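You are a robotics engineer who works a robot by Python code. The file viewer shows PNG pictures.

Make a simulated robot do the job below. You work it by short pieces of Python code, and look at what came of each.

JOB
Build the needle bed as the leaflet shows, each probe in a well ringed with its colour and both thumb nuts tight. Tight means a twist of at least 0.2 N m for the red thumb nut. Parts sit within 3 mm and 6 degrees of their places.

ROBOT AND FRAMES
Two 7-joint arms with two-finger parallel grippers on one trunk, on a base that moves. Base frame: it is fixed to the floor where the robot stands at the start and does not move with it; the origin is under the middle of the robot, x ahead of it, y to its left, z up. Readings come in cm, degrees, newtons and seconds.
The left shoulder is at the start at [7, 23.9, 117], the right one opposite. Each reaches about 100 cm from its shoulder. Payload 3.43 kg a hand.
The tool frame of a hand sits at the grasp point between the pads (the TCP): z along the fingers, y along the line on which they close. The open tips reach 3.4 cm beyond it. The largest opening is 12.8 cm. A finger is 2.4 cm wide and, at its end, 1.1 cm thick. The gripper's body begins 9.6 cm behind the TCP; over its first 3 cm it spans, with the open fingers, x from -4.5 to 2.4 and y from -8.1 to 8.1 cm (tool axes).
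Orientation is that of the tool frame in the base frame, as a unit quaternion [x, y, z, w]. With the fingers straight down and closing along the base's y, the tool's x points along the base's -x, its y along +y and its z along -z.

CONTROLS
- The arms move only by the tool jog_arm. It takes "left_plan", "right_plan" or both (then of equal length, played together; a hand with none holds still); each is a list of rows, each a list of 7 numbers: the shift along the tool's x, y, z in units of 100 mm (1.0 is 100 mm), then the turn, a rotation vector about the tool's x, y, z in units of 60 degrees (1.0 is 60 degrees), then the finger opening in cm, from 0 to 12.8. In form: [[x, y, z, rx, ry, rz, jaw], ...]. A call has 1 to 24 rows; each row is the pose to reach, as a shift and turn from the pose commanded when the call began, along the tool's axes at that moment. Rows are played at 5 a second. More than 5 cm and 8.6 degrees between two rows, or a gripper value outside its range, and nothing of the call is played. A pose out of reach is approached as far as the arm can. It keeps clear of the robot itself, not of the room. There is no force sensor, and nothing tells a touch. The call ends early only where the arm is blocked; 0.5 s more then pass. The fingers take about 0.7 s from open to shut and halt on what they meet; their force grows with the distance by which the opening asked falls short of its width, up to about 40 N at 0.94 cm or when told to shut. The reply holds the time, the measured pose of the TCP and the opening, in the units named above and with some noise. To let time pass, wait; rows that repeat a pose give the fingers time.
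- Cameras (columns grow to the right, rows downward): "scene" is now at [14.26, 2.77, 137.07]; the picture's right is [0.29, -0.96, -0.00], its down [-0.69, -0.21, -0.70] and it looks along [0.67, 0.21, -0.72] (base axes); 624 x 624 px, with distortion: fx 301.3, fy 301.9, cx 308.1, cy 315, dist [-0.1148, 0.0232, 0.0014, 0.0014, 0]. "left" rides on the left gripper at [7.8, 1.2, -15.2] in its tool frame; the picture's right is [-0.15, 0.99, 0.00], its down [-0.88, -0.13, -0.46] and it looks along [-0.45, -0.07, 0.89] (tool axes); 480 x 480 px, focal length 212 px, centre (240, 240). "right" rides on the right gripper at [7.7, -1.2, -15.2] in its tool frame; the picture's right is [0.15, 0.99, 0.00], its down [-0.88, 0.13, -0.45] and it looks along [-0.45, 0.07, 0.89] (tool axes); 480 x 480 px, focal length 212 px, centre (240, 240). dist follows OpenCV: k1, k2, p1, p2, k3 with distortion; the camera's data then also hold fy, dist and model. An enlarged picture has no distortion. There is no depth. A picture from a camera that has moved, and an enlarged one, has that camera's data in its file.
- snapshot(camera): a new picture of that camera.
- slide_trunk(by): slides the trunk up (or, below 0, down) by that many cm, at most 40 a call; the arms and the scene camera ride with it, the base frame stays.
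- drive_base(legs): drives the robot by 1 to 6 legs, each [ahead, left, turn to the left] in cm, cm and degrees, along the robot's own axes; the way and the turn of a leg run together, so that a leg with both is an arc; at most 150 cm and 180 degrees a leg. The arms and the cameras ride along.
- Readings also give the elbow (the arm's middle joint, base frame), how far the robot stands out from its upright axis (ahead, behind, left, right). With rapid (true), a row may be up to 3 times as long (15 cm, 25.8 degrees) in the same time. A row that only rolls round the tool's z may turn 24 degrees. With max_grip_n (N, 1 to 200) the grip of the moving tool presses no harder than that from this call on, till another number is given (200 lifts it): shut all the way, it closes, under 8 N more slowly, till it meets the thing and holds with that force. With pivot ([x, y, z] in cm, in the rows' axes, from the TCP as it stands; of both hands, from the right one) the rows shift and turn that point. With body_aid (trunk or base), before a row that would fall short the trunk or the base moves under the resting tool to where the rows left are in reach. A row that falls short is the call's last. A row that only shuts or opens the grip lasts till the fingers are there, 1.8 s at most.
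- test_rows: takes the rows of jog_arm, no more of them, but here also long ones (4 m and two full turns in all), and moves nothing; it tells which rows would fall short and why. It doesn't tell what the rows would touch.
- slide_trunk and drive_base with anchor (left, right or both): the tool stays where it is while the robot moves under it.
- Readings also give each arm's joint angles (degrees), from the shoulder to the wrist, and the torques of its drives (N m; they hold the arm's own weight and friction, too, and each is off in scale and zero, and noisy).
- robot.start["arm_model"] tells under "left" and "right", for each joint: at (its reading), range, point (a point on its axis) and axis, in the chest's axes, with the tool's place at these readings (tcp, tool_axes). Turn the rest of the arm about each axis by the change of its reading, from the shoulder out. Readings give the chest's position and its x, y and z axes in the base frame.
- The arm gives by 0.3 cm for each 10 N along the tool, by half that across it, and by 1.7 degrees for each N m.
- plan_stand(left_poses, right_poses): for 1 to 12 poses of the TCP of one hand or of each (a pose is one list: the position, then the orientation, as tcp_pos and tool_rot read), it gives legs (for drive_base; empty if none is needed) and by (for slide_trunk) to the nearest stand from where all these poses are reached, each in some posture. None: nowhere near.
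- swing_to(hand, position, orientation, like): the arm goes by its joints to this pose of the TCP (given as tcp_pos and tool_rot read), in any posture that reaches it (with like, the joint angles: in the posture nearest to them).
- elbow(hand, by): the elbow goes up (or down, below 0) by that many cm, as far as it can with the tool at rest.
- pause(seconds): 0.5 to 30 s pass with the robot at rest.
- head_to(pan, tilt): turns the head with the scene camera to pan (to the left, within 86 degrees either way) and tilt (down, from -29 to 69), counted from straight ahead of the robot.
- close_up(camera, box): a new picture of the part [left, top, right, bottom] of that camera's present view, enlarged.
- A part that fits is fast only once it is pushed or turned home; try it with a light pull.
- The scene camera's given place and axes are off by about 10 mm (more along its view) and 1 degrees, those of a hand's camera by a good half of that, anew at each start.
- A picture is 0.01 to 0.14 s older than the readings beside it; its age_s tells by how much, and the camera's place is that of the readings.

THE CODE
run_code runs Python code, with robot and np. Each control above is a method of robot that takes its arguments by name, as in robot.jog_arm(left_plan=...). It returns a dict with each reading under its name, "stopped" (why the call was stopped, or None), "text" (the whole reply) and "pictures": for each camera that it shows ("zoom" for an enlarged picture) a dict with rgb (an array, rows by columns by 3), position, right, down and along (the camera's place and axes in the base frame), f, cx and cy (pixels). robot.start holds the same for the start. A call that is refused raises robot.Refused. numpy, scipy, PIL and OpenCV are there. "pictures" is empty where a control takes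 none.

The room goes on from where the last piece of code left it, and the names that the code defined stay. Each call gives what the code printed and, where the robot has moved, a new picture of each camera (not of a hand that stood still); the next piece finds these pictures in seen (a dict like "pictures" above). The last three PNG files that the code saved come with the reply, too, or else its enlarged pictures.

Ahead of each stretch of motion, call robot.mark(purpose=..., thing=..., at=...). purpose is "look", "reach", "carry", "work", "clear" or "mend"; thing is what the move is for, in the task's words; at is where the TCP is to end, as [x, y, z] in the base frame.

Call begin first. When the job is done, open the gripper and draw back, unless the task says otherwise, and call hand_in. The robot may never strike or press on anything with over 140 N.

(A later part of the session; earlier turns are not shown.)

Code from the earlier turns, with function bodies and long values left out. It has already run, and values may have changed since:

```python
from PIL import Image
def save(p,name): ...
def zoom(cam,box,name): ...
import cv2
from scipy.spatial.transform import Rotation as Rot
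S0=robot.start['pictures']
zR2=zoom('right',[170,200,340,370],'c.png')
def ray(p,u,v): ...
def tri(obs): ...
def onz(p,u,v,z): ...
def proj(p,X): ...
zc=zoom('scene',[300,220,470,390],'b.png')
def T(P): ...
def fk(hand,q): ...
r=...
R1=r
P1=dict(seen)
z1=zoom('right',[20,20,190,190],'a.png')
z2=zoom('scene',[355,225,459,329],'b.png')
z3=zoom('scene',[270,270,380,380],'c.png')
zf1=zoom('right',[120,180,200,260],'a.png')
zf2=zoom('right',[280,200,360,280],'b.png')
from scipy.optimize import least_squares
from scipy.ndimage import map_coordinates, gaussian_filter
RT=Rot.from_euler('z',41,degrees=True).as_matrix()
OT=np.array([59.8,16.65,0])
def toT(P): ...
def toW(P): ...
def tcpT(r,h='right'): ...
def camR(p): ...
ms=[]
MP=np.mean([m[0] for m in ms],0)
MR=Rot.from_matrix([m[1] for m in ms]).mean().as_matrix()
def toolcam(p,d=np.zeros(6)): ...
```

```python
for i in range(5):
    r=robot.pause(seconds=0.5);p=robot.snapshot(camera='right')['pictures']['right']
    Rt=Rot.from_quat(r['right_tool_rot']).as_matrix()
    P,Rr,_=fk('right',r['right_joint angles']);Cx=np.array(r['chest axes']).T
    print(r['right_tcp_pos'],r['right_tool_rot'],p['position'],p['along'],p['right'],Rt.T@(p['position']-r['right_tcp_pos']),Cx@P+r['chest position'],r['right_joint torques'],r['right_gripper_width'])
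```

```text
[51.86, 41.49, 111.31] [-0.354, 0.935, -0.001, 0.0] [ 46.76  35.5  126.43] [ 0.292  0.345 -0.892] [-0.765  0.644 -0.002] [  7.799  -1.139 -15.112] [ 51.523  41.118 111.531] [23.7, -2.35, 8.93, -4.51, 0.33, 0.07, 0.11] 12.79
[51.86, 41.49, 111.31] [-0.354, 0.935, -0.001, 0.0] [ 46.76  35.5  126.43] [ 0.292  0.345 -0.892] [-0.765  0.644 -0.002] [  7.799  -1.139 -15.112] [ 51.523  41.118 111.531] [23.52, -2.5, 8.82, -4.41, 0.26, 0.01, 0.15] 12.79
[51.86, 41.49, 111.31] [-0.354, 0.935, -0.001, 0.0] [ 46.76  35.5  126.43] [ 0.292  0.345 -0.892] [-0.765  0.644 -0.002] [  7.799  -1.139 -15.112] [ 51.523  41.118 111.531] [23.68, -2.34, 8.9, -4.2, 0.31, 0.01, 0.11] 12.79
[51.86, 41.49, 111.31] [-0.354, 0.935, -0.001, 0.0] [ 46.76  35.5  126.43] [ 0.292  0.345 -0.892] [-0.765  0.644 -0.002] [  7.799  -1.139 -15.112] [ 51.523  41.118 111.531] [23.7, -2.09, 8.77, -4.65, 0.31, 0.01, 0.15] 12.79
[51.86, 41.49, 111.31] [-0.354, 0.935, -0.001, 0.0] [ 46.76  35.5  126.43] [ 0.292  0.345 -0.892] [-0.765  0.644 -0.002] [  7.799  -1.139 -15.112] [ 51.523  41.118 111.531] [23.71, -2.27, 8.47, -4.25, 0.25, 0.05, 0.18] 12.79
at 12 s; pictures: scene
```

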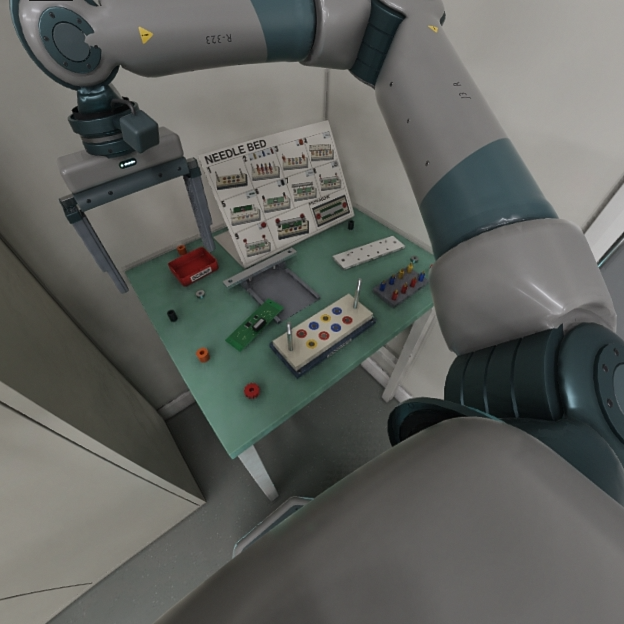

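```python
from scipy.spatial.transform import Slerp
RD=np.diag([-1.,1,-1])
def ori(yaw=0,tilt=0,roll=0):
    # yaw about the vertical; tilt>0: fingertips lean away from the hand camera's side
    return Rot.from_euler('z',yaw,degrees=True).as_matrix()@RD@Rot.from_euler('y',-tilt,degrees=True).as_matrix()@Rot.from_euler('x',roll,degrees=True).as_matrix()
cmdP,cmdR=tcpT(r);cmdJ=12.8;last=r;LOG=[]
def rowsfor(poses):
    return [list(map(float,np.r_[cmdR.T@(P-cmdP)/10,Rot.from_matrix(cmdR.T@R).as_rotvec(degrees=True)/60,np.clip(j,0,12.8)])) for P,R,j in poses]
def report(r):
    P,R=tcpT(r);e=Rot.from_matrix(R@cmdR.T).as_rotvec(degrees=True)
    print('t',r['t'],'stop',r['stopped'],'tcp',P,'err',P-cmdP,'rot err',e.round(2),'w',r['right_gripper_width'],'elbow',toT(r['right_elbow']).round(0));print('   q',r['right_joint angles'],'tau',r['right_joint torques'])
def play(poses,quiet=False,**kw):
    global cmdP,cmdR,cmdJ,last
    r=robot.jog_arm(right_plan=rowsfor(poses),**kw);last=r
    cmdP,cmdR,cmdJ=np.array(poses[-1][0],float),poses[-1][1],poses[-1][2]
    LOG.append((cmdP.copy(),cmdR.copy(),{k:v for k,v in r.items() if k!='pictures'}))
    if not quiet or r['stopped']: report(r)
    if r['stopped']:
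        print(r['text']);raise RuntimeError('stopped')
    return r
def path(wps,v=3.5,w=7.5,blend=1.5,nmin=2):
    # wps: list of (P,R,jaw); rounded corners, eased ends, at most v cm and w degrees a row
    W=[(cmdP,cmdR,cmdJ)]+[(np.array(a,float),b,c) for a,b,c in wps]
    L=[max(np.linalg.norm(b[0]-a[0]),Rot.from_matrix(a[1].T@b[1]).magnitude()*57.3*v/w,1e-3) for a,b in zip(W,W[1:])]
    s=np.r_[0,np.cumsum(L)];S=s[-1];sl=Slerp(s,Rot.from_matrix([a[1] for a in W]))
    Ps=np.array([a[0] for a in W]);Js=[a[2] for a in W]
    def at(x): return np.array([np.interp(x,s,Ps[:,i]) for i in range(3)])
    n=max(nmin,int(np.ceil(S/v+1.6)))
    while True:
        wt=np.ones(n)
        if n>=4: wt[0]=0.5;wt[-1]=0.3;wt[-2]=0.7
        elif n>=2: wt[-1]=0.5
        if S/wt.sum()<=v*1.02: break
        n+=1
    out=[]
    for x in np.cumsum(wt)/wt.sum()*S:
        x=min(x,S);b=min(blend,x,S-x)
        P=np.mean([at(x+u*b) for u in np.linspace(-1,1,7)],0)
        out.append((P,sl(x).as_matrix(),float(np.interp(x,s,Js))))
    return out
def go(wps,quiet=False,kw={},**k):
    ps=path(wps,**k)
    while len(ps)>24:
        play(ps[:20],quiet=True,**kw);ps=ps[20:]
    return play(ps,quiet=quiet,**kw)
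def mark(purpose,thing,P): robot.mark(purpose=purpose,thing=thing,at=[round(float(x),1) for x in toW(P)])
def picT(p):
    q=dict(p);q['position']=toT(p['position'])
    for k in('right','down','along'): q[k]=RT.T@np.array(p[k])
    return q
def snap(cam='right',box=None,name=None):
    p=robot.snapshot(camera=cam)['pictures'][cam] if box is None else robot.close_up(camera=cam,box=[int(round(b)) for b in box])['pictures']['zoom']
    if name: save(p,name)
    q=picT(p);q['tcp']=tcpT(last);q['cmd']=(cmdP.copy(),cmdR.copy());q['w']=last['right_gripper_width'];q['cam']=cam;return q
V0=picT(z1);V0['tcp']=tcpT(R1);V0['cmd']=tcpT(R1)
print(cmdP,cmdR,ori(0,20)[:,2])
mark('reach','red probe',[-3.3,-19.9,87])
go([([2.5,-1,101],ori(0),2.6)])
V1=snap(name='a.png')
```

```text
[ 10.304  23.956 111.31 ] [[-1.    -0.008 -0.001]
 [-0.008  1.    -0.002]
 [ 0.001 -0.002 -1.   ]] [ 0.342  0.    -0.94 ]
t 15.1 stop None tcp [  2.284  -1.031 101.07 ] err [-0.216 -0.031  0.07 ] rot err [ 0.33  0.24 -0.04] w 2.61 elbow [-17. -29. 123.]
   q [109.3, 70.7, -98.9, 131.4, -78.9, 92.6, -119.0] tau [15.44, -6.77, 8.41, -2.31, 0.38, 0.14, 0.24]
at 15 s; pictures: scene, right, a.png
```

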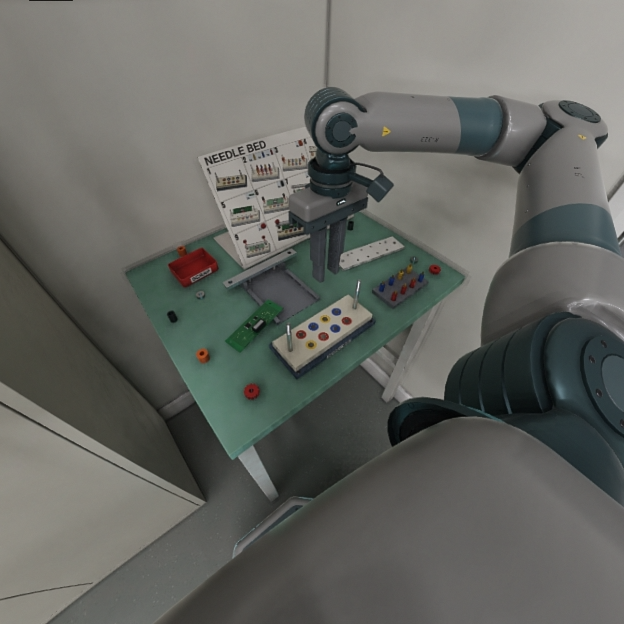

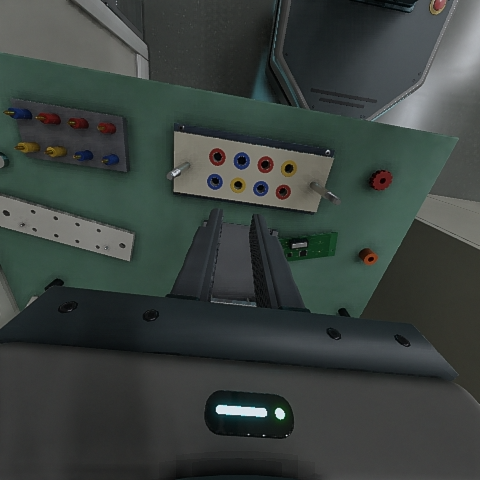

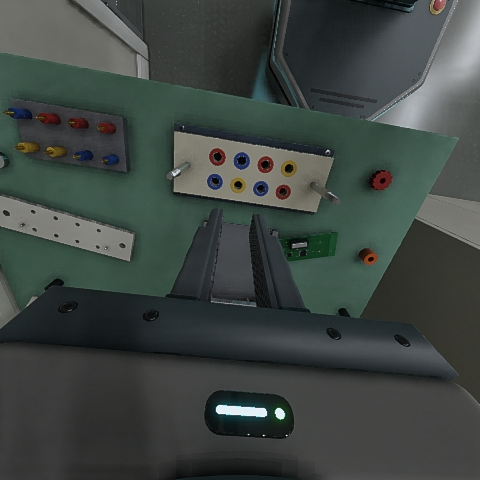

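```python
def projN(p,X):
    d=np.atleast_2d(X)-p['position'];z=d@p['along'];return np.c_[p['cx']+p['f']*(d@p['right'])/z,p['cy']+p['f']*(d@p['down'])/z]
def sample(p,uv,sig=0.7):
    key='_g%g'%sig
    if key not in p: p[key]=gaussian_filter(p['rgb'].astype(float),(sig,sig,0))
    return np.stack([map_coordinates(p[key][...,c],[uv[:,1]-.5,uv[:,0]-.5],order=1,mode='nearest') for c in range(3)],-1)
def fitcircle(p,c,r,z,d=0.25,arc=(0,360),fixr=False,iters=3,score=None,n=72):
    c=np.array(c[:2],float)
    for it in range(iters):
        a=np.radians(np.linspace(*arc,n,endpoint=False));dd=d if it==0 else max(d/2,0.08) if it==1 else 0.08
        rr=np.linspace(r-dd,r+dd,41);U=np.c_[np.cos(a),np.sin(a)]
        X=np.concatenate([c+U[:,None]*rr[None,:,None],np.full((n,41,1),z)],-1)
        I=sample(p,projN(p,X.reshape(-1,3))).reshape(n,41,3)
        G=np.gradient(I,axis=1);g=np.linalg.norm(G,axis=2) if score is None else score(G)
        k=g[:,2:-2].argmax(1)+2;i=np.arange(n)
        gg=np.clip(g-0.6*g[i,k][:,None],0,None)*(abs(np.arange(41)[None]-k[:,None])<=8)
        re=(gg*rr).sum(1)/np.maximum(gg.sum(1),1e-9);ok=gg.sum(1)>1e-6;E=(c+U*re[:,None])[ok]
        f=lambda x:np.linalg.norm(E-x[:2],axis=1)-(r if fixr else x[2])
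        s=least_squares(f,np.r_[c,r],loss='cauchy',f_scale=0.02);c=s.x[:2];r=r if fixr else s.x[2]
    return np.r_[c,z],r,float(np.median(abs(s.fun)))
V1b=snap(box=[160,95,350,285],name='a.png')
V1f=snap(box=[195,185,275,265],name='b.png')
V1r=snap(box=[0,70,140,210],name='c.png')
WN=['Br1','Bb2','By3','Bb4','Fy1','Fr2','Fb3','Fr4']
px1=[(283,192),(261,189),(238,185),(215,182),(289,169),(265,165),(242,161),(217,157)]
px0=[(332,245),(273,234),(212,223),(150,211),(329,175),(266,162),(203,150),(138,138)]
W1=[];W0=[]
for n,u,u0 in zip(WN,px1,px0):
    c,rr,e=fitcircle(V1b,onz(V1,*u,84.5),1.1,84.5);ci,ri,ei=fitcircle(V1b,c,0.6,84.5,d=0.15)
    c0,r0,e0=fitcircle(V0,onz(V0,*u0,84.5),1.1,84.5);W1.append(c);W0.append(c0)
    print(n,c,round(rr,3),round(e,3),ci,round(ri,3),'|',c0,round(r0,3),round(e0,3))
def mount(p): return p['tcp'][1].T@(p['position']-p['tcp'][0]), Rot.from_matrix(MR.T@p['tcp'][1].T@camR(p)).as_rotvec(degrees=True)
print(mount(V1),mount(V0))
```

```text
Br1 [ 1.895  5.364 84.5  ] 1.152 0.005 [ 1.891  5.367 84.5  ] 0.609 | [ 1.486  5.139 84.5  ] 1.152 0.007
Bb2 [ 1.878  1.925 84.5  ] 1.153 0.006 [ 1.875  1.93  84.5  ] 0.608 | [ 1.466  1.685 84.5  ] 1.155 0.008
By3 [ 1.871 -1.528 84.5  ] 1.158 0.006 [ 1.862 -1.518 84.5  ] 0.626 | [ 1.455 -1.78  84.5  ] 1.161 0.008
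Bb4 [ 1.848 -4.974 84.5  ] 1.154 0.005 [ 1.852 -4.975 84.5  ] 0.615 | [ 1.422 -5.24  84.5  ] 1.158 0.006
Fy1 [-1.545  5.376 84.5  ] 1.157 0.005 [-1.552  5.387 84.5  ] 0.624 | [-1.944  5.151 84.5  ] 1.154 0.008
Fr2 [-1.57   1.946 84.5  ] 1.154 0.004 [-1.573  1.949 84.5  ] 0.61 | [-1.974  1.711 84.5  ] 1.154 0.008
Fb3 [-1.589 -1.496 84.5  ] 1.154 0.005 [-1.589 -1.493 84.5  ] 0.61 | [-1.997 -1.749 84.5  ] 1.157 0.007
Fr4 [-1.607 -4.95  84.5  ] 1.155 0.003 [-1.598 -4.973 84.5  ] 0.631 | [-2.02  -5.214 84.5  ] 1.159 0.007
(array([  7.572,  -1.312, -15.256]), array([-0.27 , -0.114,  0.018])) (array([  7.799,  -1.139, -15.112]), array([-0.007, -0.002,  0.019]))
at 15 s; pictures: a.png, b.png, c.png
```

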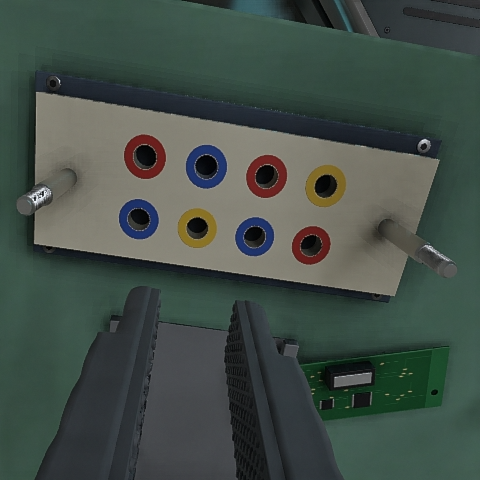

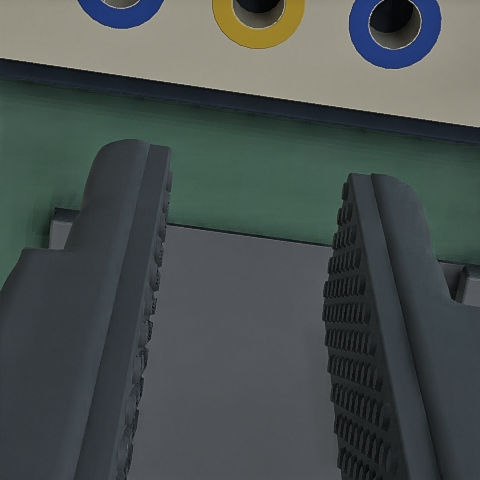

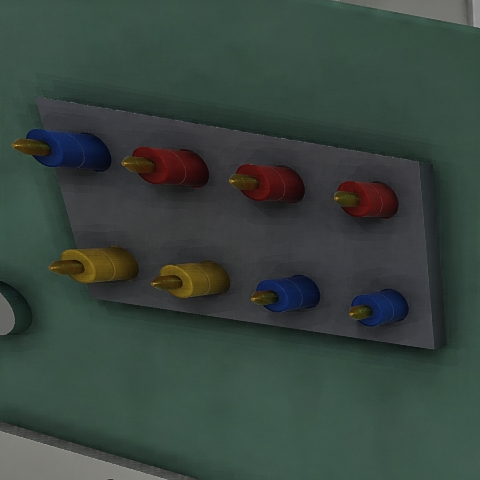

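```python
FO=[(zf1,12.79,1.2,-1,284,129),(zf1,12.79,-1.2,-1,284,273),(zf2,12.79,1.2,1,160,127),(zf2,12.79,-1.2,1,117,257),(V1f,2.61,1.2,-1,170,147),(V1f,2.61,1.2,1,350,173)]
MP=np.array([7.7,-1.2,-15.2])
def fres(x):
    return np.concatenate([proj(toolcam(p,x[:6]),(xx*x[7],s*(w/2+x[6]),3.4))-[u,v] for p,w,xx,s,u,v in FO])
s=least_squares(lambda x:np.r_[fres(x)/1.0,x[:3]/0.5,x[3:6]/0.01,x[6]/0.1,(x[7]-1)/0.03],np.r_[np.zeros(7),1]);print(s.x,np.degrees(s.x[3:6]),fres(s.x))
DC=s.x[:6].copy()
Z2=picT(z2)
tipsV=[(336,199),(230,181),(122,163),(13,145),(349,313),(251,298),(151,283),(49,268)]
tipsS=[(241,390),(297,351),(350,315),(404,281),(169,338),(224,302),(279,267),(331,235)]
def corr(p,P=None,R=None):
    if P is None: P,R=p['tcp']
    Rc=R@MR@Rot.from_rotvec(DC[3:]).as_matrix()
    return dict(p,position=P+R@(MP+DC[:3]),right=Rc[:,0],down=Rc[:,1],along=Rc[:,2])
for a,b in zip(tipsV,tipsS): print(tri([(corr(V1r),*a),(Z2,*b)]))
for V,W in((V1b,W1),(V0,W0)):
    print(np.array([onz(corr(V),*projN(V,c)[0],84.5) for c in W])[[0,3,4,7]])
```

```text
[ 0.053  0.295 -0.032 -0.004  0.003  0.001  0.093  0.983] [-0.25   0.185  0.077] [-0.692  0.565  0.389 -0.415 -1.145 -0.067  0.75   0.835  0.4   -0.084  0.372 -0.804]
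(array([ -3.27, -19.85,  85.47]), [0.14, 0.14])
(array([ -3.27, -23.6 ,  85.43]), [0.1, 0.1])
(array([ -3.26, -27.41,  85.29]), [0.04, 0.04])
(array([ -3.25, -31.42,  84.99]), [0.05, 0.05])
(array([  0.8 , -19.99,  85.4 ]), [0.15, 0.15])
(array([  0.86, -23.8 ,  85.22]), [0.1, 0.1])
(array([  0.9 , -27.71,  85.04]), [0.1, 0.1])
(array([  1.01, -31.81,  84.65]), [0.06, 0.06])
[[ 1.669  5.946 84.5  ]
 [ 1.626 -4.392 84.5  ]
 [-1.771  5.954 84.5  ]
 [-1.824 -4.374 84.5  ]]
[[ 1.692  5.523 84.5  ]
 [ 1.634 -4.84  84.5  ]
 [-1.741  5.538 84.5  ]
 [-1.807 -4.808 84.5  ]]
at 15 s; pictures: none, as the robot has not moved
```

```python
go([([-1.5,-15,98],ori(0),2.3),([-3.3,-19.8,92],ori(0),2.2)])
V2=snap()
V2r=snap(box=[100,150,290,340],name='a.png')
V2f=snap(box=[195,170,275,250],name='b.png')
V2b=snap(box=[330,150,480,300],name='c.png')
print(mount(V2))
```

```text
t 17.3 stop None tcp [ -3.52  -19.916  92.05 ] err [-0.22  -0.116  0.05 ] rot err [ 0.07 -0.15  0.22] w 2.24 elbow [-35. -32. 116.]
   q [99.8, 96.7, -100.6, 124.1, -91.6, 89.6, -152.1] tau [6.48, -4.27, 8.43, -0.62, 0.23, -0.05, 0.15]
(array([  7.696,  -1.117, -15.081]), array([-0.138, -0.202,  0.13 ]))
at 17 s; pictures: scene, right, a.png, b.png, c.png
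```

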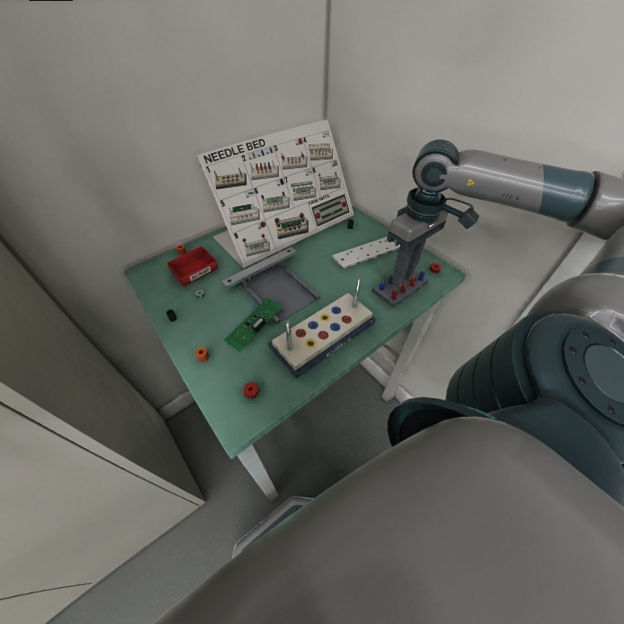

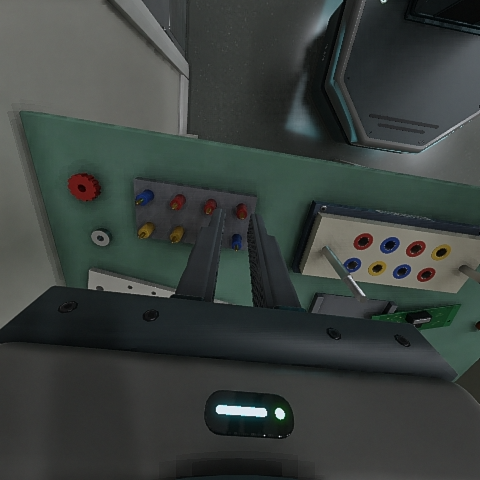

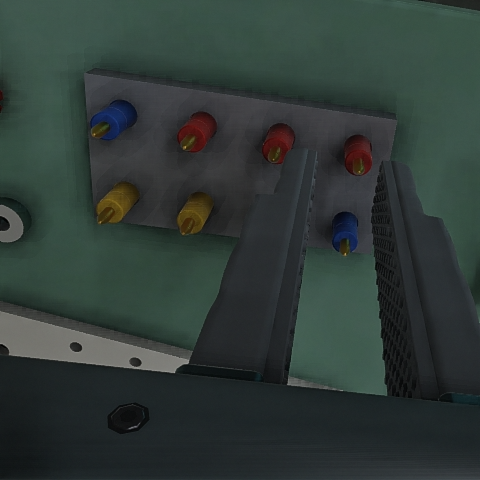

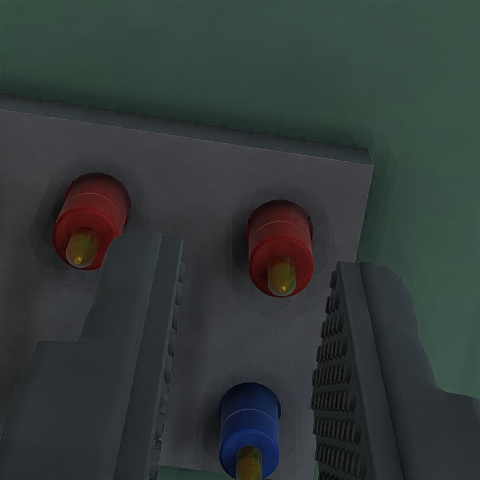

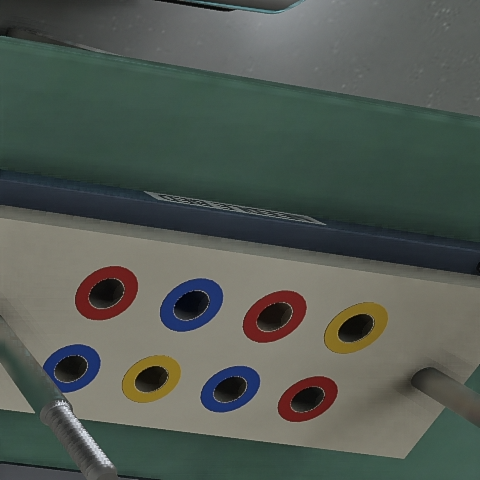

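```python
px2=[(307,398),(230,389),(151,378),(71,368),(355,327),(274,316),(191,304),(106,293)]
def ringobs(p,guess,z=84.8,r=1.14):
    o={}
    for n,g in guess.items():
        c,rr,e=fitcircle(p,g,r,z)
        if e<0.02 and abs(rr-r)<0.08: o[n]=projN(p,c)[0]
        else: print('bad',n,rr,e)
    return o
views=[]
def addview(p,obs):
    # obs: list of (picture, name, (u,v)), all taken at one pose
    O=[(n,np.array([(uv[0]-q['cx'])/q['f'],(uv[1]-q['cy'])/q['f']]),sg/q['f']) for q,n,uv,sg in obs]
    Rc=camR(p)@MR.T
    views.append(dict(tcp=p['tcp'],cmd=p['cmd'],camtcp=(p['position']-Rc@MP,Rc),obs=O));return views[-1]
o0=ringobs(V0,{n:onz(V0,*u,84.8) for n,u in zip(WN,px0)});o1=ringobs(V1b,{n:onz(V1,*u,84.8) for n,u in zip(WN,px1)});o2=ringobs(V2b,{n:onz(V2b,*u,84.8) for n,u in zip(WN,px2)})
PN=['p%d'%i for i in range(8)]
tips2=[(359,174),(273,162),(181,150),(91,136),(344,255),None,(182,232),(99,221)]
addview(V0,[(V0,n,u,0.2) for n,u in o0.items()]+[(V0,'postL',(343,200),1.5)])
addview(V1,[(V1b,n,u,0.2) for n,u in o1.items()]+[(V1r,n,u,2) for n,u in zip(PN,tipsV)]+[(V1b,'postL',(447,269),1.5),(V1b,'postR',(25,206),1.5),(V1r,'rk1',(419,161),1),(V1r,'rk2',(37,98),1),(V1r,'rk3',(434,349),1)])
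addview(V2,[(V2b,n,u,0.2) for n,u in o2.items()]+[(V2r,n,u,2) for n,u in zip(PN,tips2) if u]+[(V2f,'rk1',(373,165),1.5),(V2r,'rk2',(85,72),1)])
FO+=[(V2f,2.24,1.2,-1,183,238),(V2f,2.24,1.2,1,337,262)]
PTS={n:np.array([-3.3 if i<4 else .6,-19.8-3.7*(i%4),85.8]) for i,n in enumerate(PN)}
PTS.update(postL=np.array([0,9.5,93.2]),postR=np.array([0,-9.5,93.2]),rk1=np.array([-4.7,-18.4,82.3]),rk2=np.array([-4.7,-32.4,82.3]),rk3=np.array([2.3,-18.4,82.3]))
GR=np.array([0.,0.3,84.8,0,3.42]);FX=np.r_[DC,0.09,0.98]
def wells(G=None):
    G=GR if G is None else G;c,s_=np.cos(G[3]),np.sin(G[3]);o={}
    for i,n in enumerate(WN):
        x=G[4]*(0.5 if i<4 else -0.5);y=G[4]*(1.5-i%4);o[n]=np.array([G[0]+c*x-s_*y,G[1]+s_*x+c*y,G[2]])
    return o
def BA(sig=(0.08,0.15,0.15,0.15),verbose=True):
    global GR,FX,DC
    names=list(PTS);nv=len(views)
    def unpack(x):
        pts=wells(x[:5]);pts.update({n:x[13+3*i:16+3*i] for i,n in enumerate(names)});return pts,x[13+3*len(names):].reshape(nv,6)
    def f(x,ret=False):
        pts,D=unpack(x);d=x[5:13];Rm=MR@Rot.from_rotvec(d[3:6]).as_matrix();res=[fres(d)/1.0,d[:3]/0.5,d[3:6]/0.01,[d[6]/0.1,(d[7]-1)/0.03]];ims=[]
        for v,dv in zip(views,D):
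            P=v['tcp'][0]+dv[:3];R=Rot.from_rotvec(dv[3:]).as_matrix()@v['tcp'][1]
            res+=[dv[:3]/sig[0],dv[3:]/np.radians(sig[1]),(P-v['camtcp'][0])/sig[2],Rot.from_matrix(R@v['camtcp'][1].T).as_rotvec()/np.radians(sig[3])]
            X=(np.array([pts[o[0]] for o in v['obs']])-(P+R@(MP+d[:3])))@(R@Rm)
            e=(X[:,:2]/X[:,2:]-np.array([o[1] for o in v['obs']]))/np.array([o[2] for o in v['obs']])[:,None];res.append(e.ravel());ims.append(np.sqrt((e**2).mean()))
            if ret: v['est']=(P,R);v['d']=dv
        res+=[(pts[n]-PTS[n])/3 for n in names]
        return ims if ret else np.concatenate(res)
    x0=np.r_[GR,FX,np.concatenate([PTS[n] for n in names]),np.concatenate([v.get('d',np.zeros(6)) for v in views])]
    s=least_squares(f,x0,loss='soft_l1',f_scale=2,x_scale='jac');x=s.x;ims=f(x,True);pts,D=unpack(x)
    GR=x[:5].copy();FX=x[5:13].copy();DC=FX[:6].copy()
    for n in names: PTS[n]=pts[n].copy()
    sd=np.sqrt(np.diag(np.linalg.pinv(s.jac.T@s.jac)))
    if verbose:
        print('grid',GR,'sd',sd[:5]);print('mount',DC[:3],np.degrees(DC[3:]),FX[6:],'sd',sd[5:8],np.degrees(sd[8:11]))
        for v,im in zip(views,ims):
            P,R=v['est'];print('view',P,'-tcp',P-v['tcp'][0],np.degrees(v['d'][3:]).round(2),'-cam',P-v['camtcp'][0],Rot.from_matrix(R@v['camtcp'][1].T).as_rotvec(degrees=True).round(2),'-cmd',P-v['cmd'][0],'rms %.2f'%im)
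BA()
for n in PTS: print(n,PTS[n])
```

```text
grid [-0.103  0.74  84.892 -0.003  3.403] sd [0.058 0.046 0.094 0.002 0.007]
mount [-0.058  0.184 -0.05 ] [0.016 0.533 0.125] [0.086 0.979] sd [0.045 0.035 0.048] [0.122 0.097 0.061]
view [ 10.287  23.98  111.296] -tcp [-0.017  0.024 -0.014] [ 0.01 -0.01  0.02] -cam [ 0.08  -0.036  0.072] [ 0.   -0.    0.03] -cmd [-0.017  0.024 -0.014] rms 0.33
view [  2.351  -1.092 101.071] -tcp [ 0.068 -0.061  0.001] [-0.03 -0.13  0.01] -cam [-0.137  0.075 -0.091] [0.02 0.15 0.08] -cmd [-0.149 -0.092  0.071] rms 0.29
view [ -3.535 -19.896  92.04 ] -tcp [-0.015  0.02  -0.01 ] [ 0.02 -0.07 -0.16] -cam [-0.065 -0.009  0.09 ] [0.12 0.09 0.05] -cmd [-0.235 -0.096  0.04 ] rms 0.42
p0 [ -3.15  -19.257  86.266]
p1 [ -3.182 -22.845  86.336]
p2 [ -3.156 -26.582  86.219]
p3 [ -3.18  -30.189  86.177]
p4 [  0.795 -19.322  86.295]
p5 [  0.882 -23.299  85.718]
p6 [  0.781 -26.582  86.173]
p7 [  0.778 -30.171  86.174]
postL [-0.084  9.902 93.346]
postR [-0.035 -8.608 92.95 ]
rk1 [ -4.775 -17.685  83.055]
rk2 [ -4.783 -31.736  82.929]
rk3 [  2.609 -18.106  82.234]
at 17 s; pictures: none, as the robot has not moved
```

```python
def est(p,v): return corr(p,*v['est'])
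def overlay(p,curves,name,scale=2,col=(0,255,255)):
    im=cv2.resize(p['rgb'],None,fx=scale,fy=scale,interpolation=cv2.INTER_CUBIC)
    im=(255*(im/255.)**0.65).astype(np.uint8)
    for X in curves:
        for u in projN(p,X): cv2.circle(im,(int(round((u[0]*scale-.5)*16)),int(round((u[1]*scale-.5)*16))),12,col,-1,cv2.LINE_AA,4)
    Image.fromarray(im).save(name)
def circ(c,r,n=24):
    a=np.linspace(0,2*np.pi,n,endpoint=False);return np.array(c)+r*np.c_[np.cos(a),np.sin(a),0*a]
A=est(V2f,views[2]);B=est(V1r,views[1])
print(tri([(A,281,266),(B,349,198)]), tri([(A,281,290),(B,336,199)]))
cs=[]
for n in ('p0','p1','p4'):
    x,y,z=PTS[n];cs+=[circ([x,y,85.1],0.55),circ([x,y,82.9],0.6),np.array([[x,y,z]])]
overlay(A,cs,'a.png');overlay(B,cs,'b.png')
Zs=snap('scene',[365,235,445,315],'c.png')
```

```text
(array([ -3.23, -19.31,  85.27]), [0.03, 0.03]) (array([ -3.16, -19.29,  86.19]), [0.01, 0.01])
at 17 s; pictures: a.png, b.png, c.png
```

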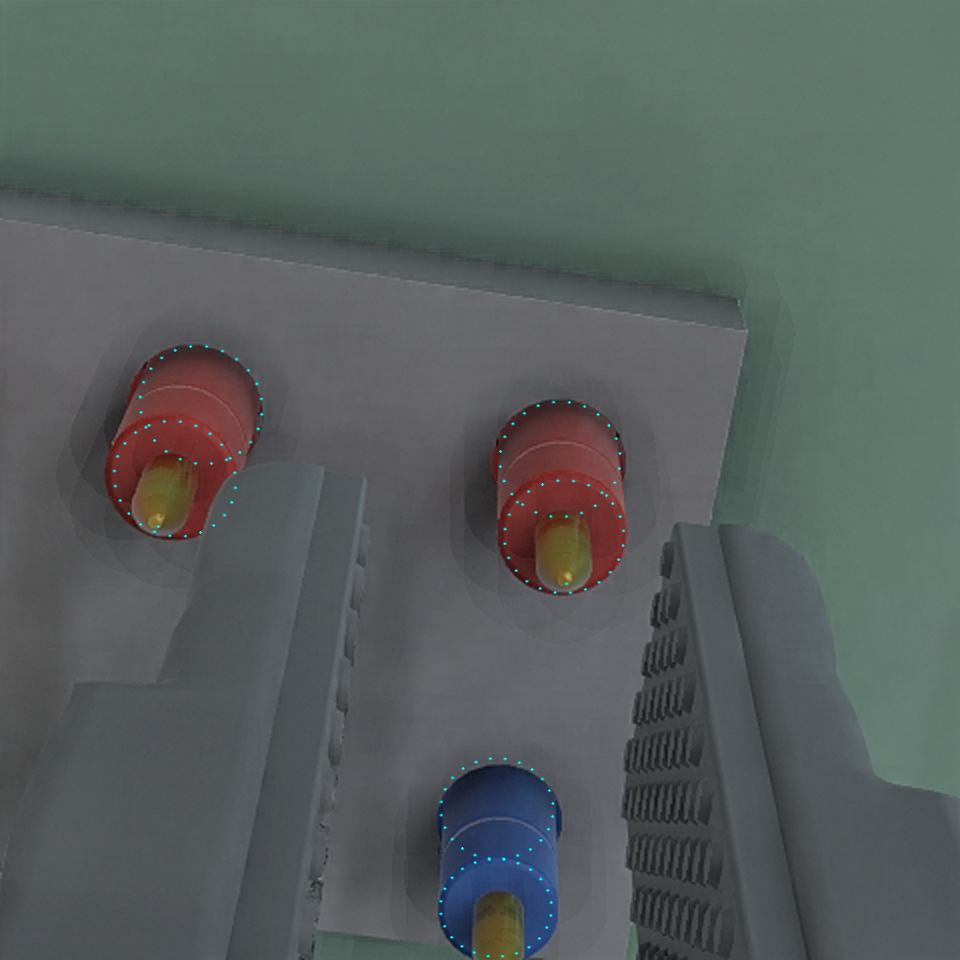

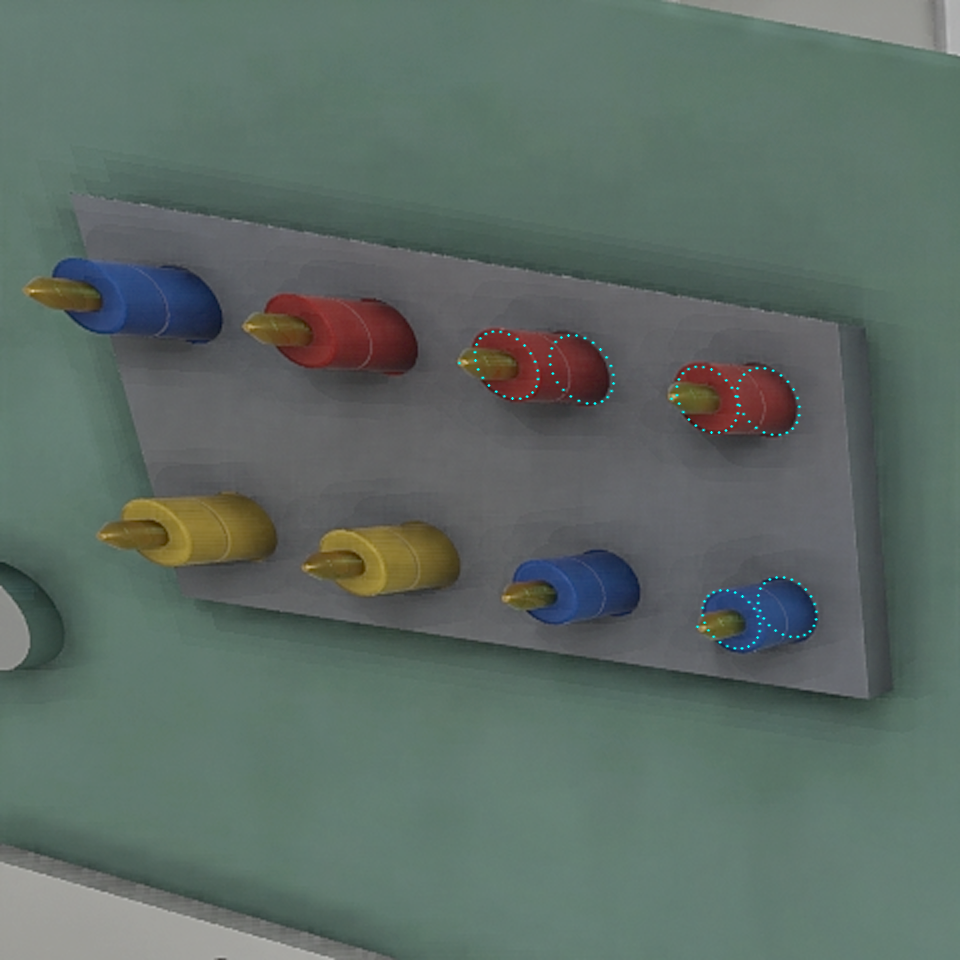

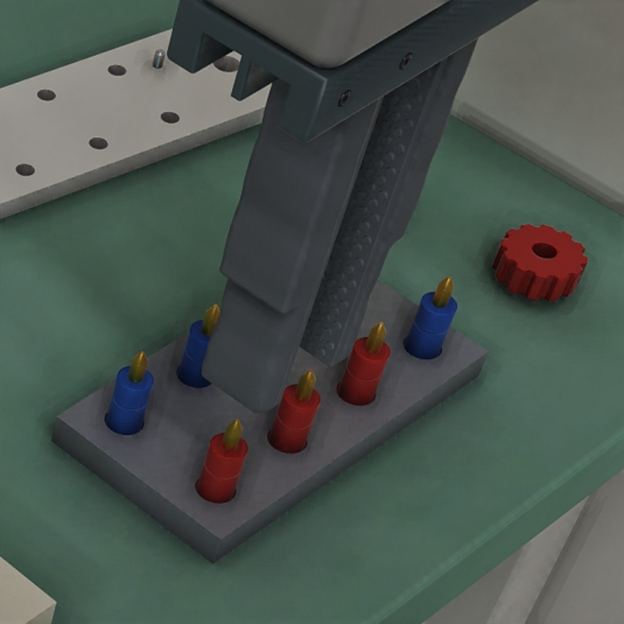

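```python
OFF=np.array([-0.22,-0.09,0.04])
g=np.array([-3.2,-19.3,87.55])
mark('reach','red probe',g)
go([(g-OFF+[0,0,2.6],ori(0),2.2),(g-OFF,ori(0),2.2)],v=2,blend=0.7)
V3f=snap(box=[195,180,275,260],name='b.png')
A=corr(V3f)
overlay(A,[circ([-3.2,-19.3,85.25],0.57),circ([-3.2,-19.3,82.9],0.6)],'a.png')
print(mount(V3f))
```

```text
t 18.6 stop None tcp [ -3.242 -19.323  87.62 ] err [-0.262 -0.113  0.11 ] rot err [ 0.04  0.11 -0.04] w 2.24 elbow [-34. -33. 116.]
   q [95.1, 95.2, -104.2, 123.5, -95.5, 82.6, -150.8] tau [6.94, -2.95, 8.69, -0.37, 0.19, -0.03, 0.18]
(array([  7.663,  -1.187, -15.077]), array([-0.172, -0.053, -0.036]))
at 19 s; pictures: scene, right, b.png, a.png
```

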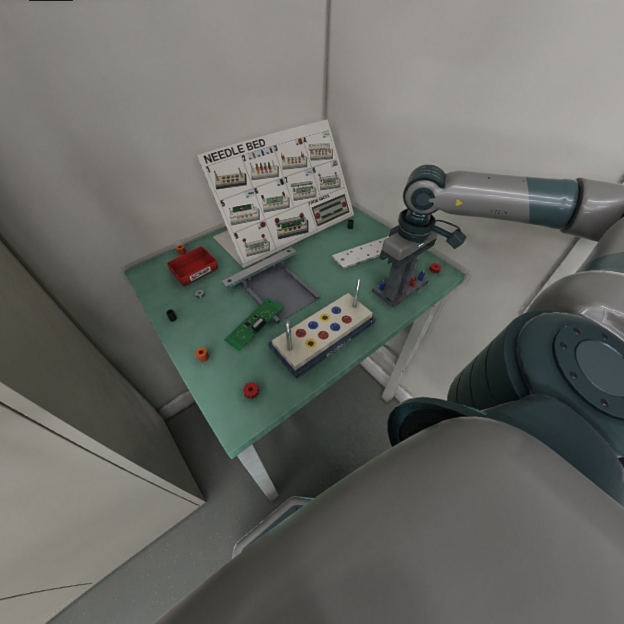

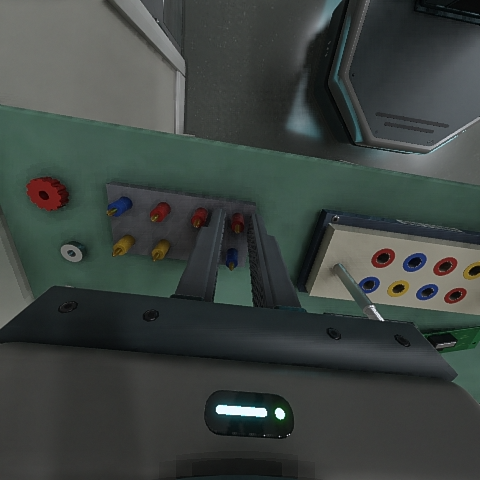

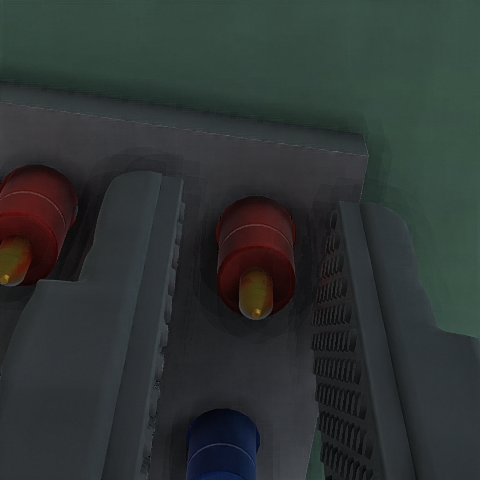

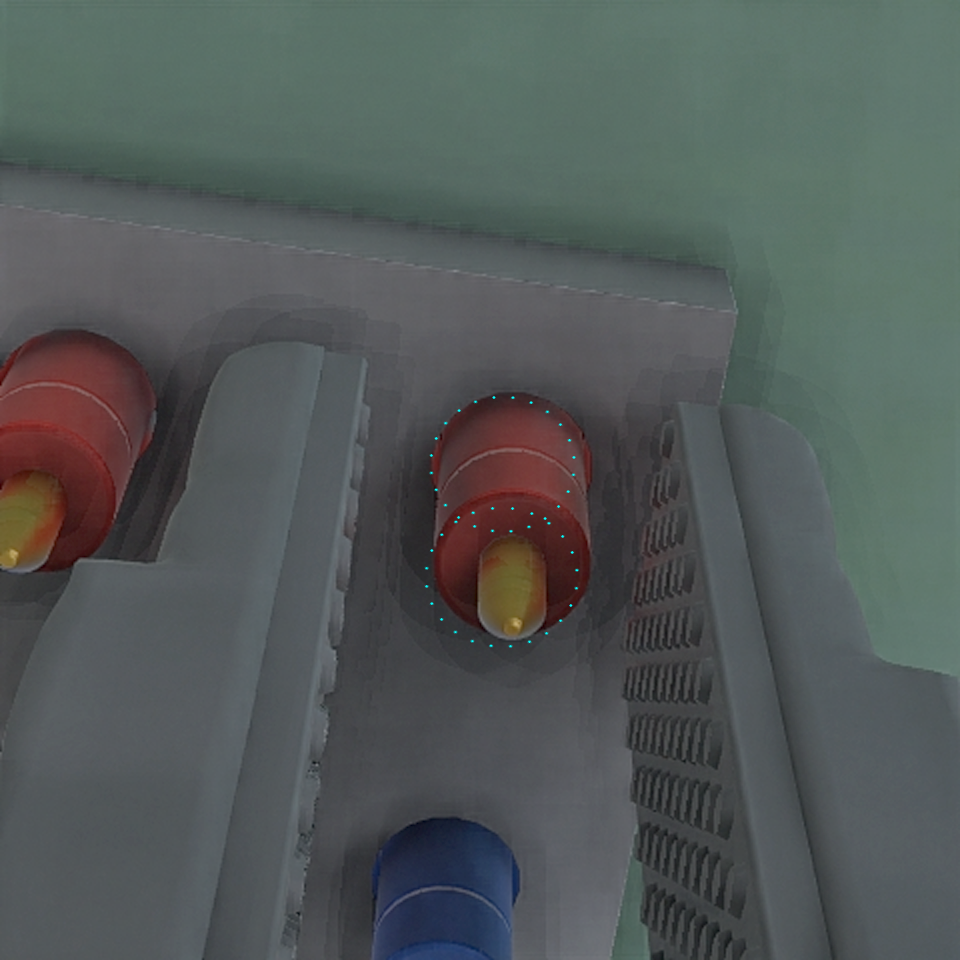

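```python
r=play([(cmdP,cmdR,0)],max_grip_n=25)
V3g=snap(box=[195,180,275,260],name='c.png')
w=wells()['Br1'];mark('carry','red probe',[w[0],w[1],89])
p0=cmdP.copy()
go([(p0+[0,0,2],ori(0),0),(p0+[0,0,6],ori(0),0),([-3.3,-8.7,94.5],ori(0),0),([-2.8,-5,94.5],ori(0),0),(np.r_[w[:2],94]-OFF,ori(0),0),(np.r_[w[:2],92]-OFF,ori(0),0)],v=3,blend=1)
V4=snap();V4f=snap(box=[195,170,275,250],name='a.png')
def box_at(cam,X,half):
    p=snap(cam);u=proj(p,X);n=p['rgb'].shape[0];u=np.clip(u,half,n-half);return [u[0]-half,u[1]-half,u[0]+half,u[1]+half]
Zs=snap('scene',box_at('scene',[w[0],w[1],87],30),'b.png')
print(mount(V4))
```

```text
t 19.3 stop None tcp [ -3.222 -19.3    87.61 ] err [-0.242 -0.09   0.1  ] rot err [ 0.08  0.21 -0.04] w 1.07 elbow [-34. -33. 116.]
   q [95.1, 95.1, -104.2, 123.4, -95.4, 82.6, -150.8] tau [6.79, -3.1, 8.88, -0.58, 0.4, 0.08, 0.18]
t 22.4 stop None tcp [ 1.686  5.994 92.15 ] err [-0.148  0.066  0.19 ] rot err [ 0.08  0.21 -0.04] w 1.07 elbow [-10. -26. 119.]
   q [96.5, 61.5, -99.7, 136.5, -90.7, 85.0, -104.8] tau [17.07, -2.83, 8.16, -1.0, 0.19, -0.01, 0.15]
(array([  7.739,  -1.215, -15.203]), array([-0.105, -0.018,  0.001]))
at 22 s; pictures: scene, right, c.png, a.png, b.png
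```

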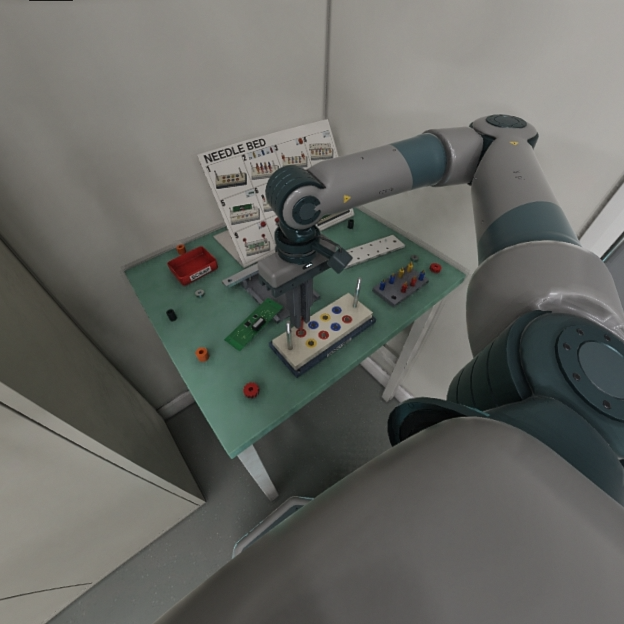

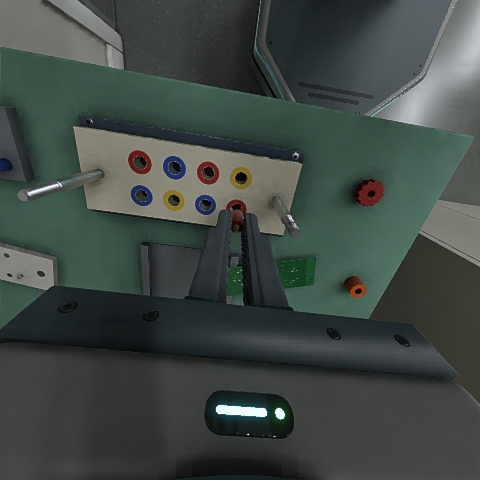

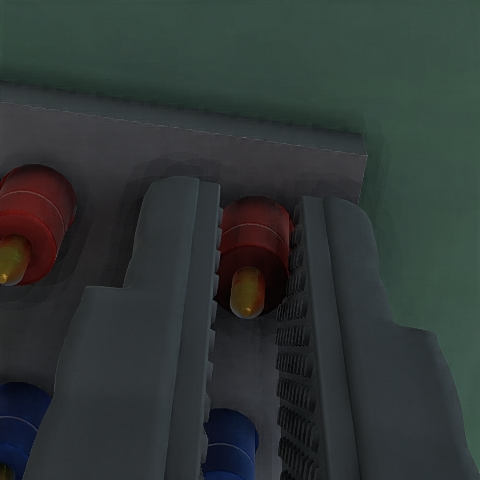

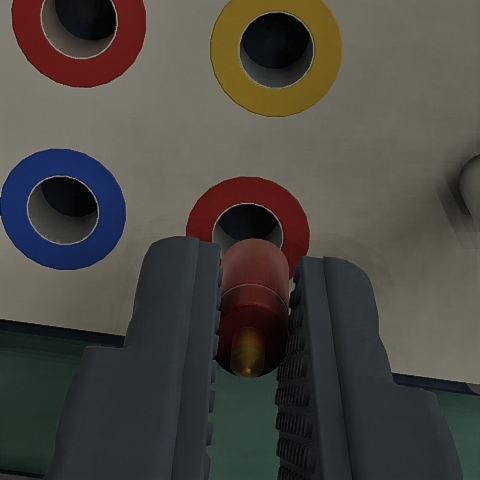

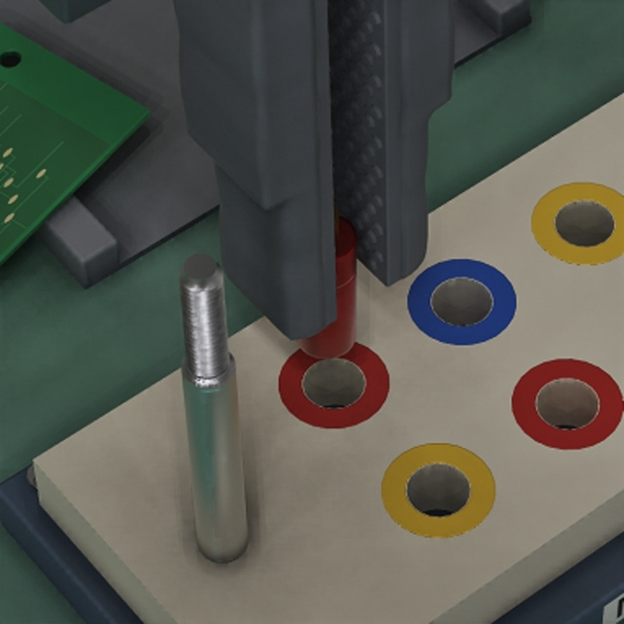

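```python
V4b=snap(box=[115,120,275,280])
Wd=wells();A=corr(V4b)
o4=ringobs(A,{n:Wd[n] for n in WN if n!='Br1'},z=GR[2])
V4p=snap(box=[0,140,120,260]);V4q=snap(box=[240,170,320,250])
addview(V4,[(V4b,n,u,0.2) for n,u in o4.items()]+[(V4,'postR',(24,195),0.7),(V4,'postL',(295,233),0.7)])
for n in('p5','rk3'):
    PTS.pop(n)
    for v in views: v['obs']=[o for o in v['obs'] if o[0]!=n]
BA()
print(PTS['postL'],PTS['postR'])
def align(p,pairs,pos=False):
    # turn a picture's camera so that known points fall on their pixels
    R0=camR(p)
    def mk(x):
        R=R0@Rot.from_rotvec(x[:3]).as_matrix();return dict(p,right=R[:,0],down=R[:,1],along=R[:,2],position=p['position']+(x[3:6] if pos else 0))
    X=np.array([a for a,b in pairs]);U=np.array([b for a,b in pairs])
    s=least_squares(lambda x:np.r_[(projN(mk(x),X)-U).ravel()/0.3,x[:3]/0.02,x[3:]/1.0],np.zeros(6),loss='soft_l1',f_scale=2)
    return mk(s.x),s.x,np.abs(projN(mk(s.x),X)-U).max()
Wd=wells()
SB=snap('scene',[270,270,380,380])
pxs=dict(zip(WN,[(179,359),(248,315),(314,273),(378,232),(236,417),(305,371),(372,326),(436,284)]))
SB1,x,e=align(SB,[(Wd[n],pxs[n]) for n in WN])
os_=ringobs(SB1,{n:Wd[n] for n in WN},z=GR[2])
SB2,SX,e=align(SB,[(Wd[n],u) for n,u in os_.items()],pos=True);print(SX,e)
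def scorr(p):
    R=camR(p)@Rot.from_rotvec(SX[:3]).as_matrix();return dict(p,right=R[:,0],down=R[:,1],along=R[:,2],position=p['position']+SX[3:])
A=est(V4f,views[-1]);B=scorr(Zs);P,R=views[-1]['est']
top=onz(A,248,340,P[2]-2.35);print('top',top,R.T@(top-P))
cs=[circ(top,0.585),circ(top-[0,0,3.2],0.585),circ(Wd['Br1'],0.61)]
overlay(A,cs,'a.png');overlay(B,cs,'b.png',scale=1.5);print(Wd['Br1'])
```

```text
grid [-0.103  0.764 84.901 -0.003  3.403] sd [0.048 0.04  0.085 0.001 0.007]
mount [-0.06   0.181 -0.052] [0.023 0.542 0.124] [0.086 0.979] sd [0.041 0.033 0.047] [0.11 0.09 0.06]
view [ 10.294  24.    111.302] -tcp [-0.01   0.044 -0.008] [ 0.   -0.01 -0.  ] -cam [ 0.087 -0.016  0.079] [-0.   -0.01  0.01] -cmd [-0.01   0.044 -0.008] rms 0.34
view [  2.349  -1.071 101.082] -tcp [ 0.065 -0.04   0.012] [-0.03 -0.15 -0.01] -cam [-0.139  0.096 -0.08 ] [0.02 0.13 0.06] -cmd [-0.151 -0.071  0.082] rms 0.33
view [ -3.537 -19.871  92.045] -tcp [-0.017  0.046 -0.005] [ 0.02 -0.07 -0.17] -cam [-0.067  0.017  0.095] [0.12 0.09 0.04] -cmd [-0.237 -0.071  0.045] rms 0.42
view [ 1.682  5.929 92.135] -tcp [-0.004 -0.065 -0.015] [-0.   -0.03  0.05] -cam [ 0.007 -0.049 -0.032] [-0.    0.07  0.06] -cmd [-0.152  0.     0.175] rms 0.35
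[-0.083  9.953 93.391] [-0.175 -8.458 93.441]
[ 0.002 -0.006 -0.006 -0.146  0.198  0.295] 0.10018658966941985
top [ 1.572  5.888 89.785] [ 0.103 -0.044  2.35 ]
[ 1.616  5.863 84.901]
at 22 s; pictures: a.png, b.png
```

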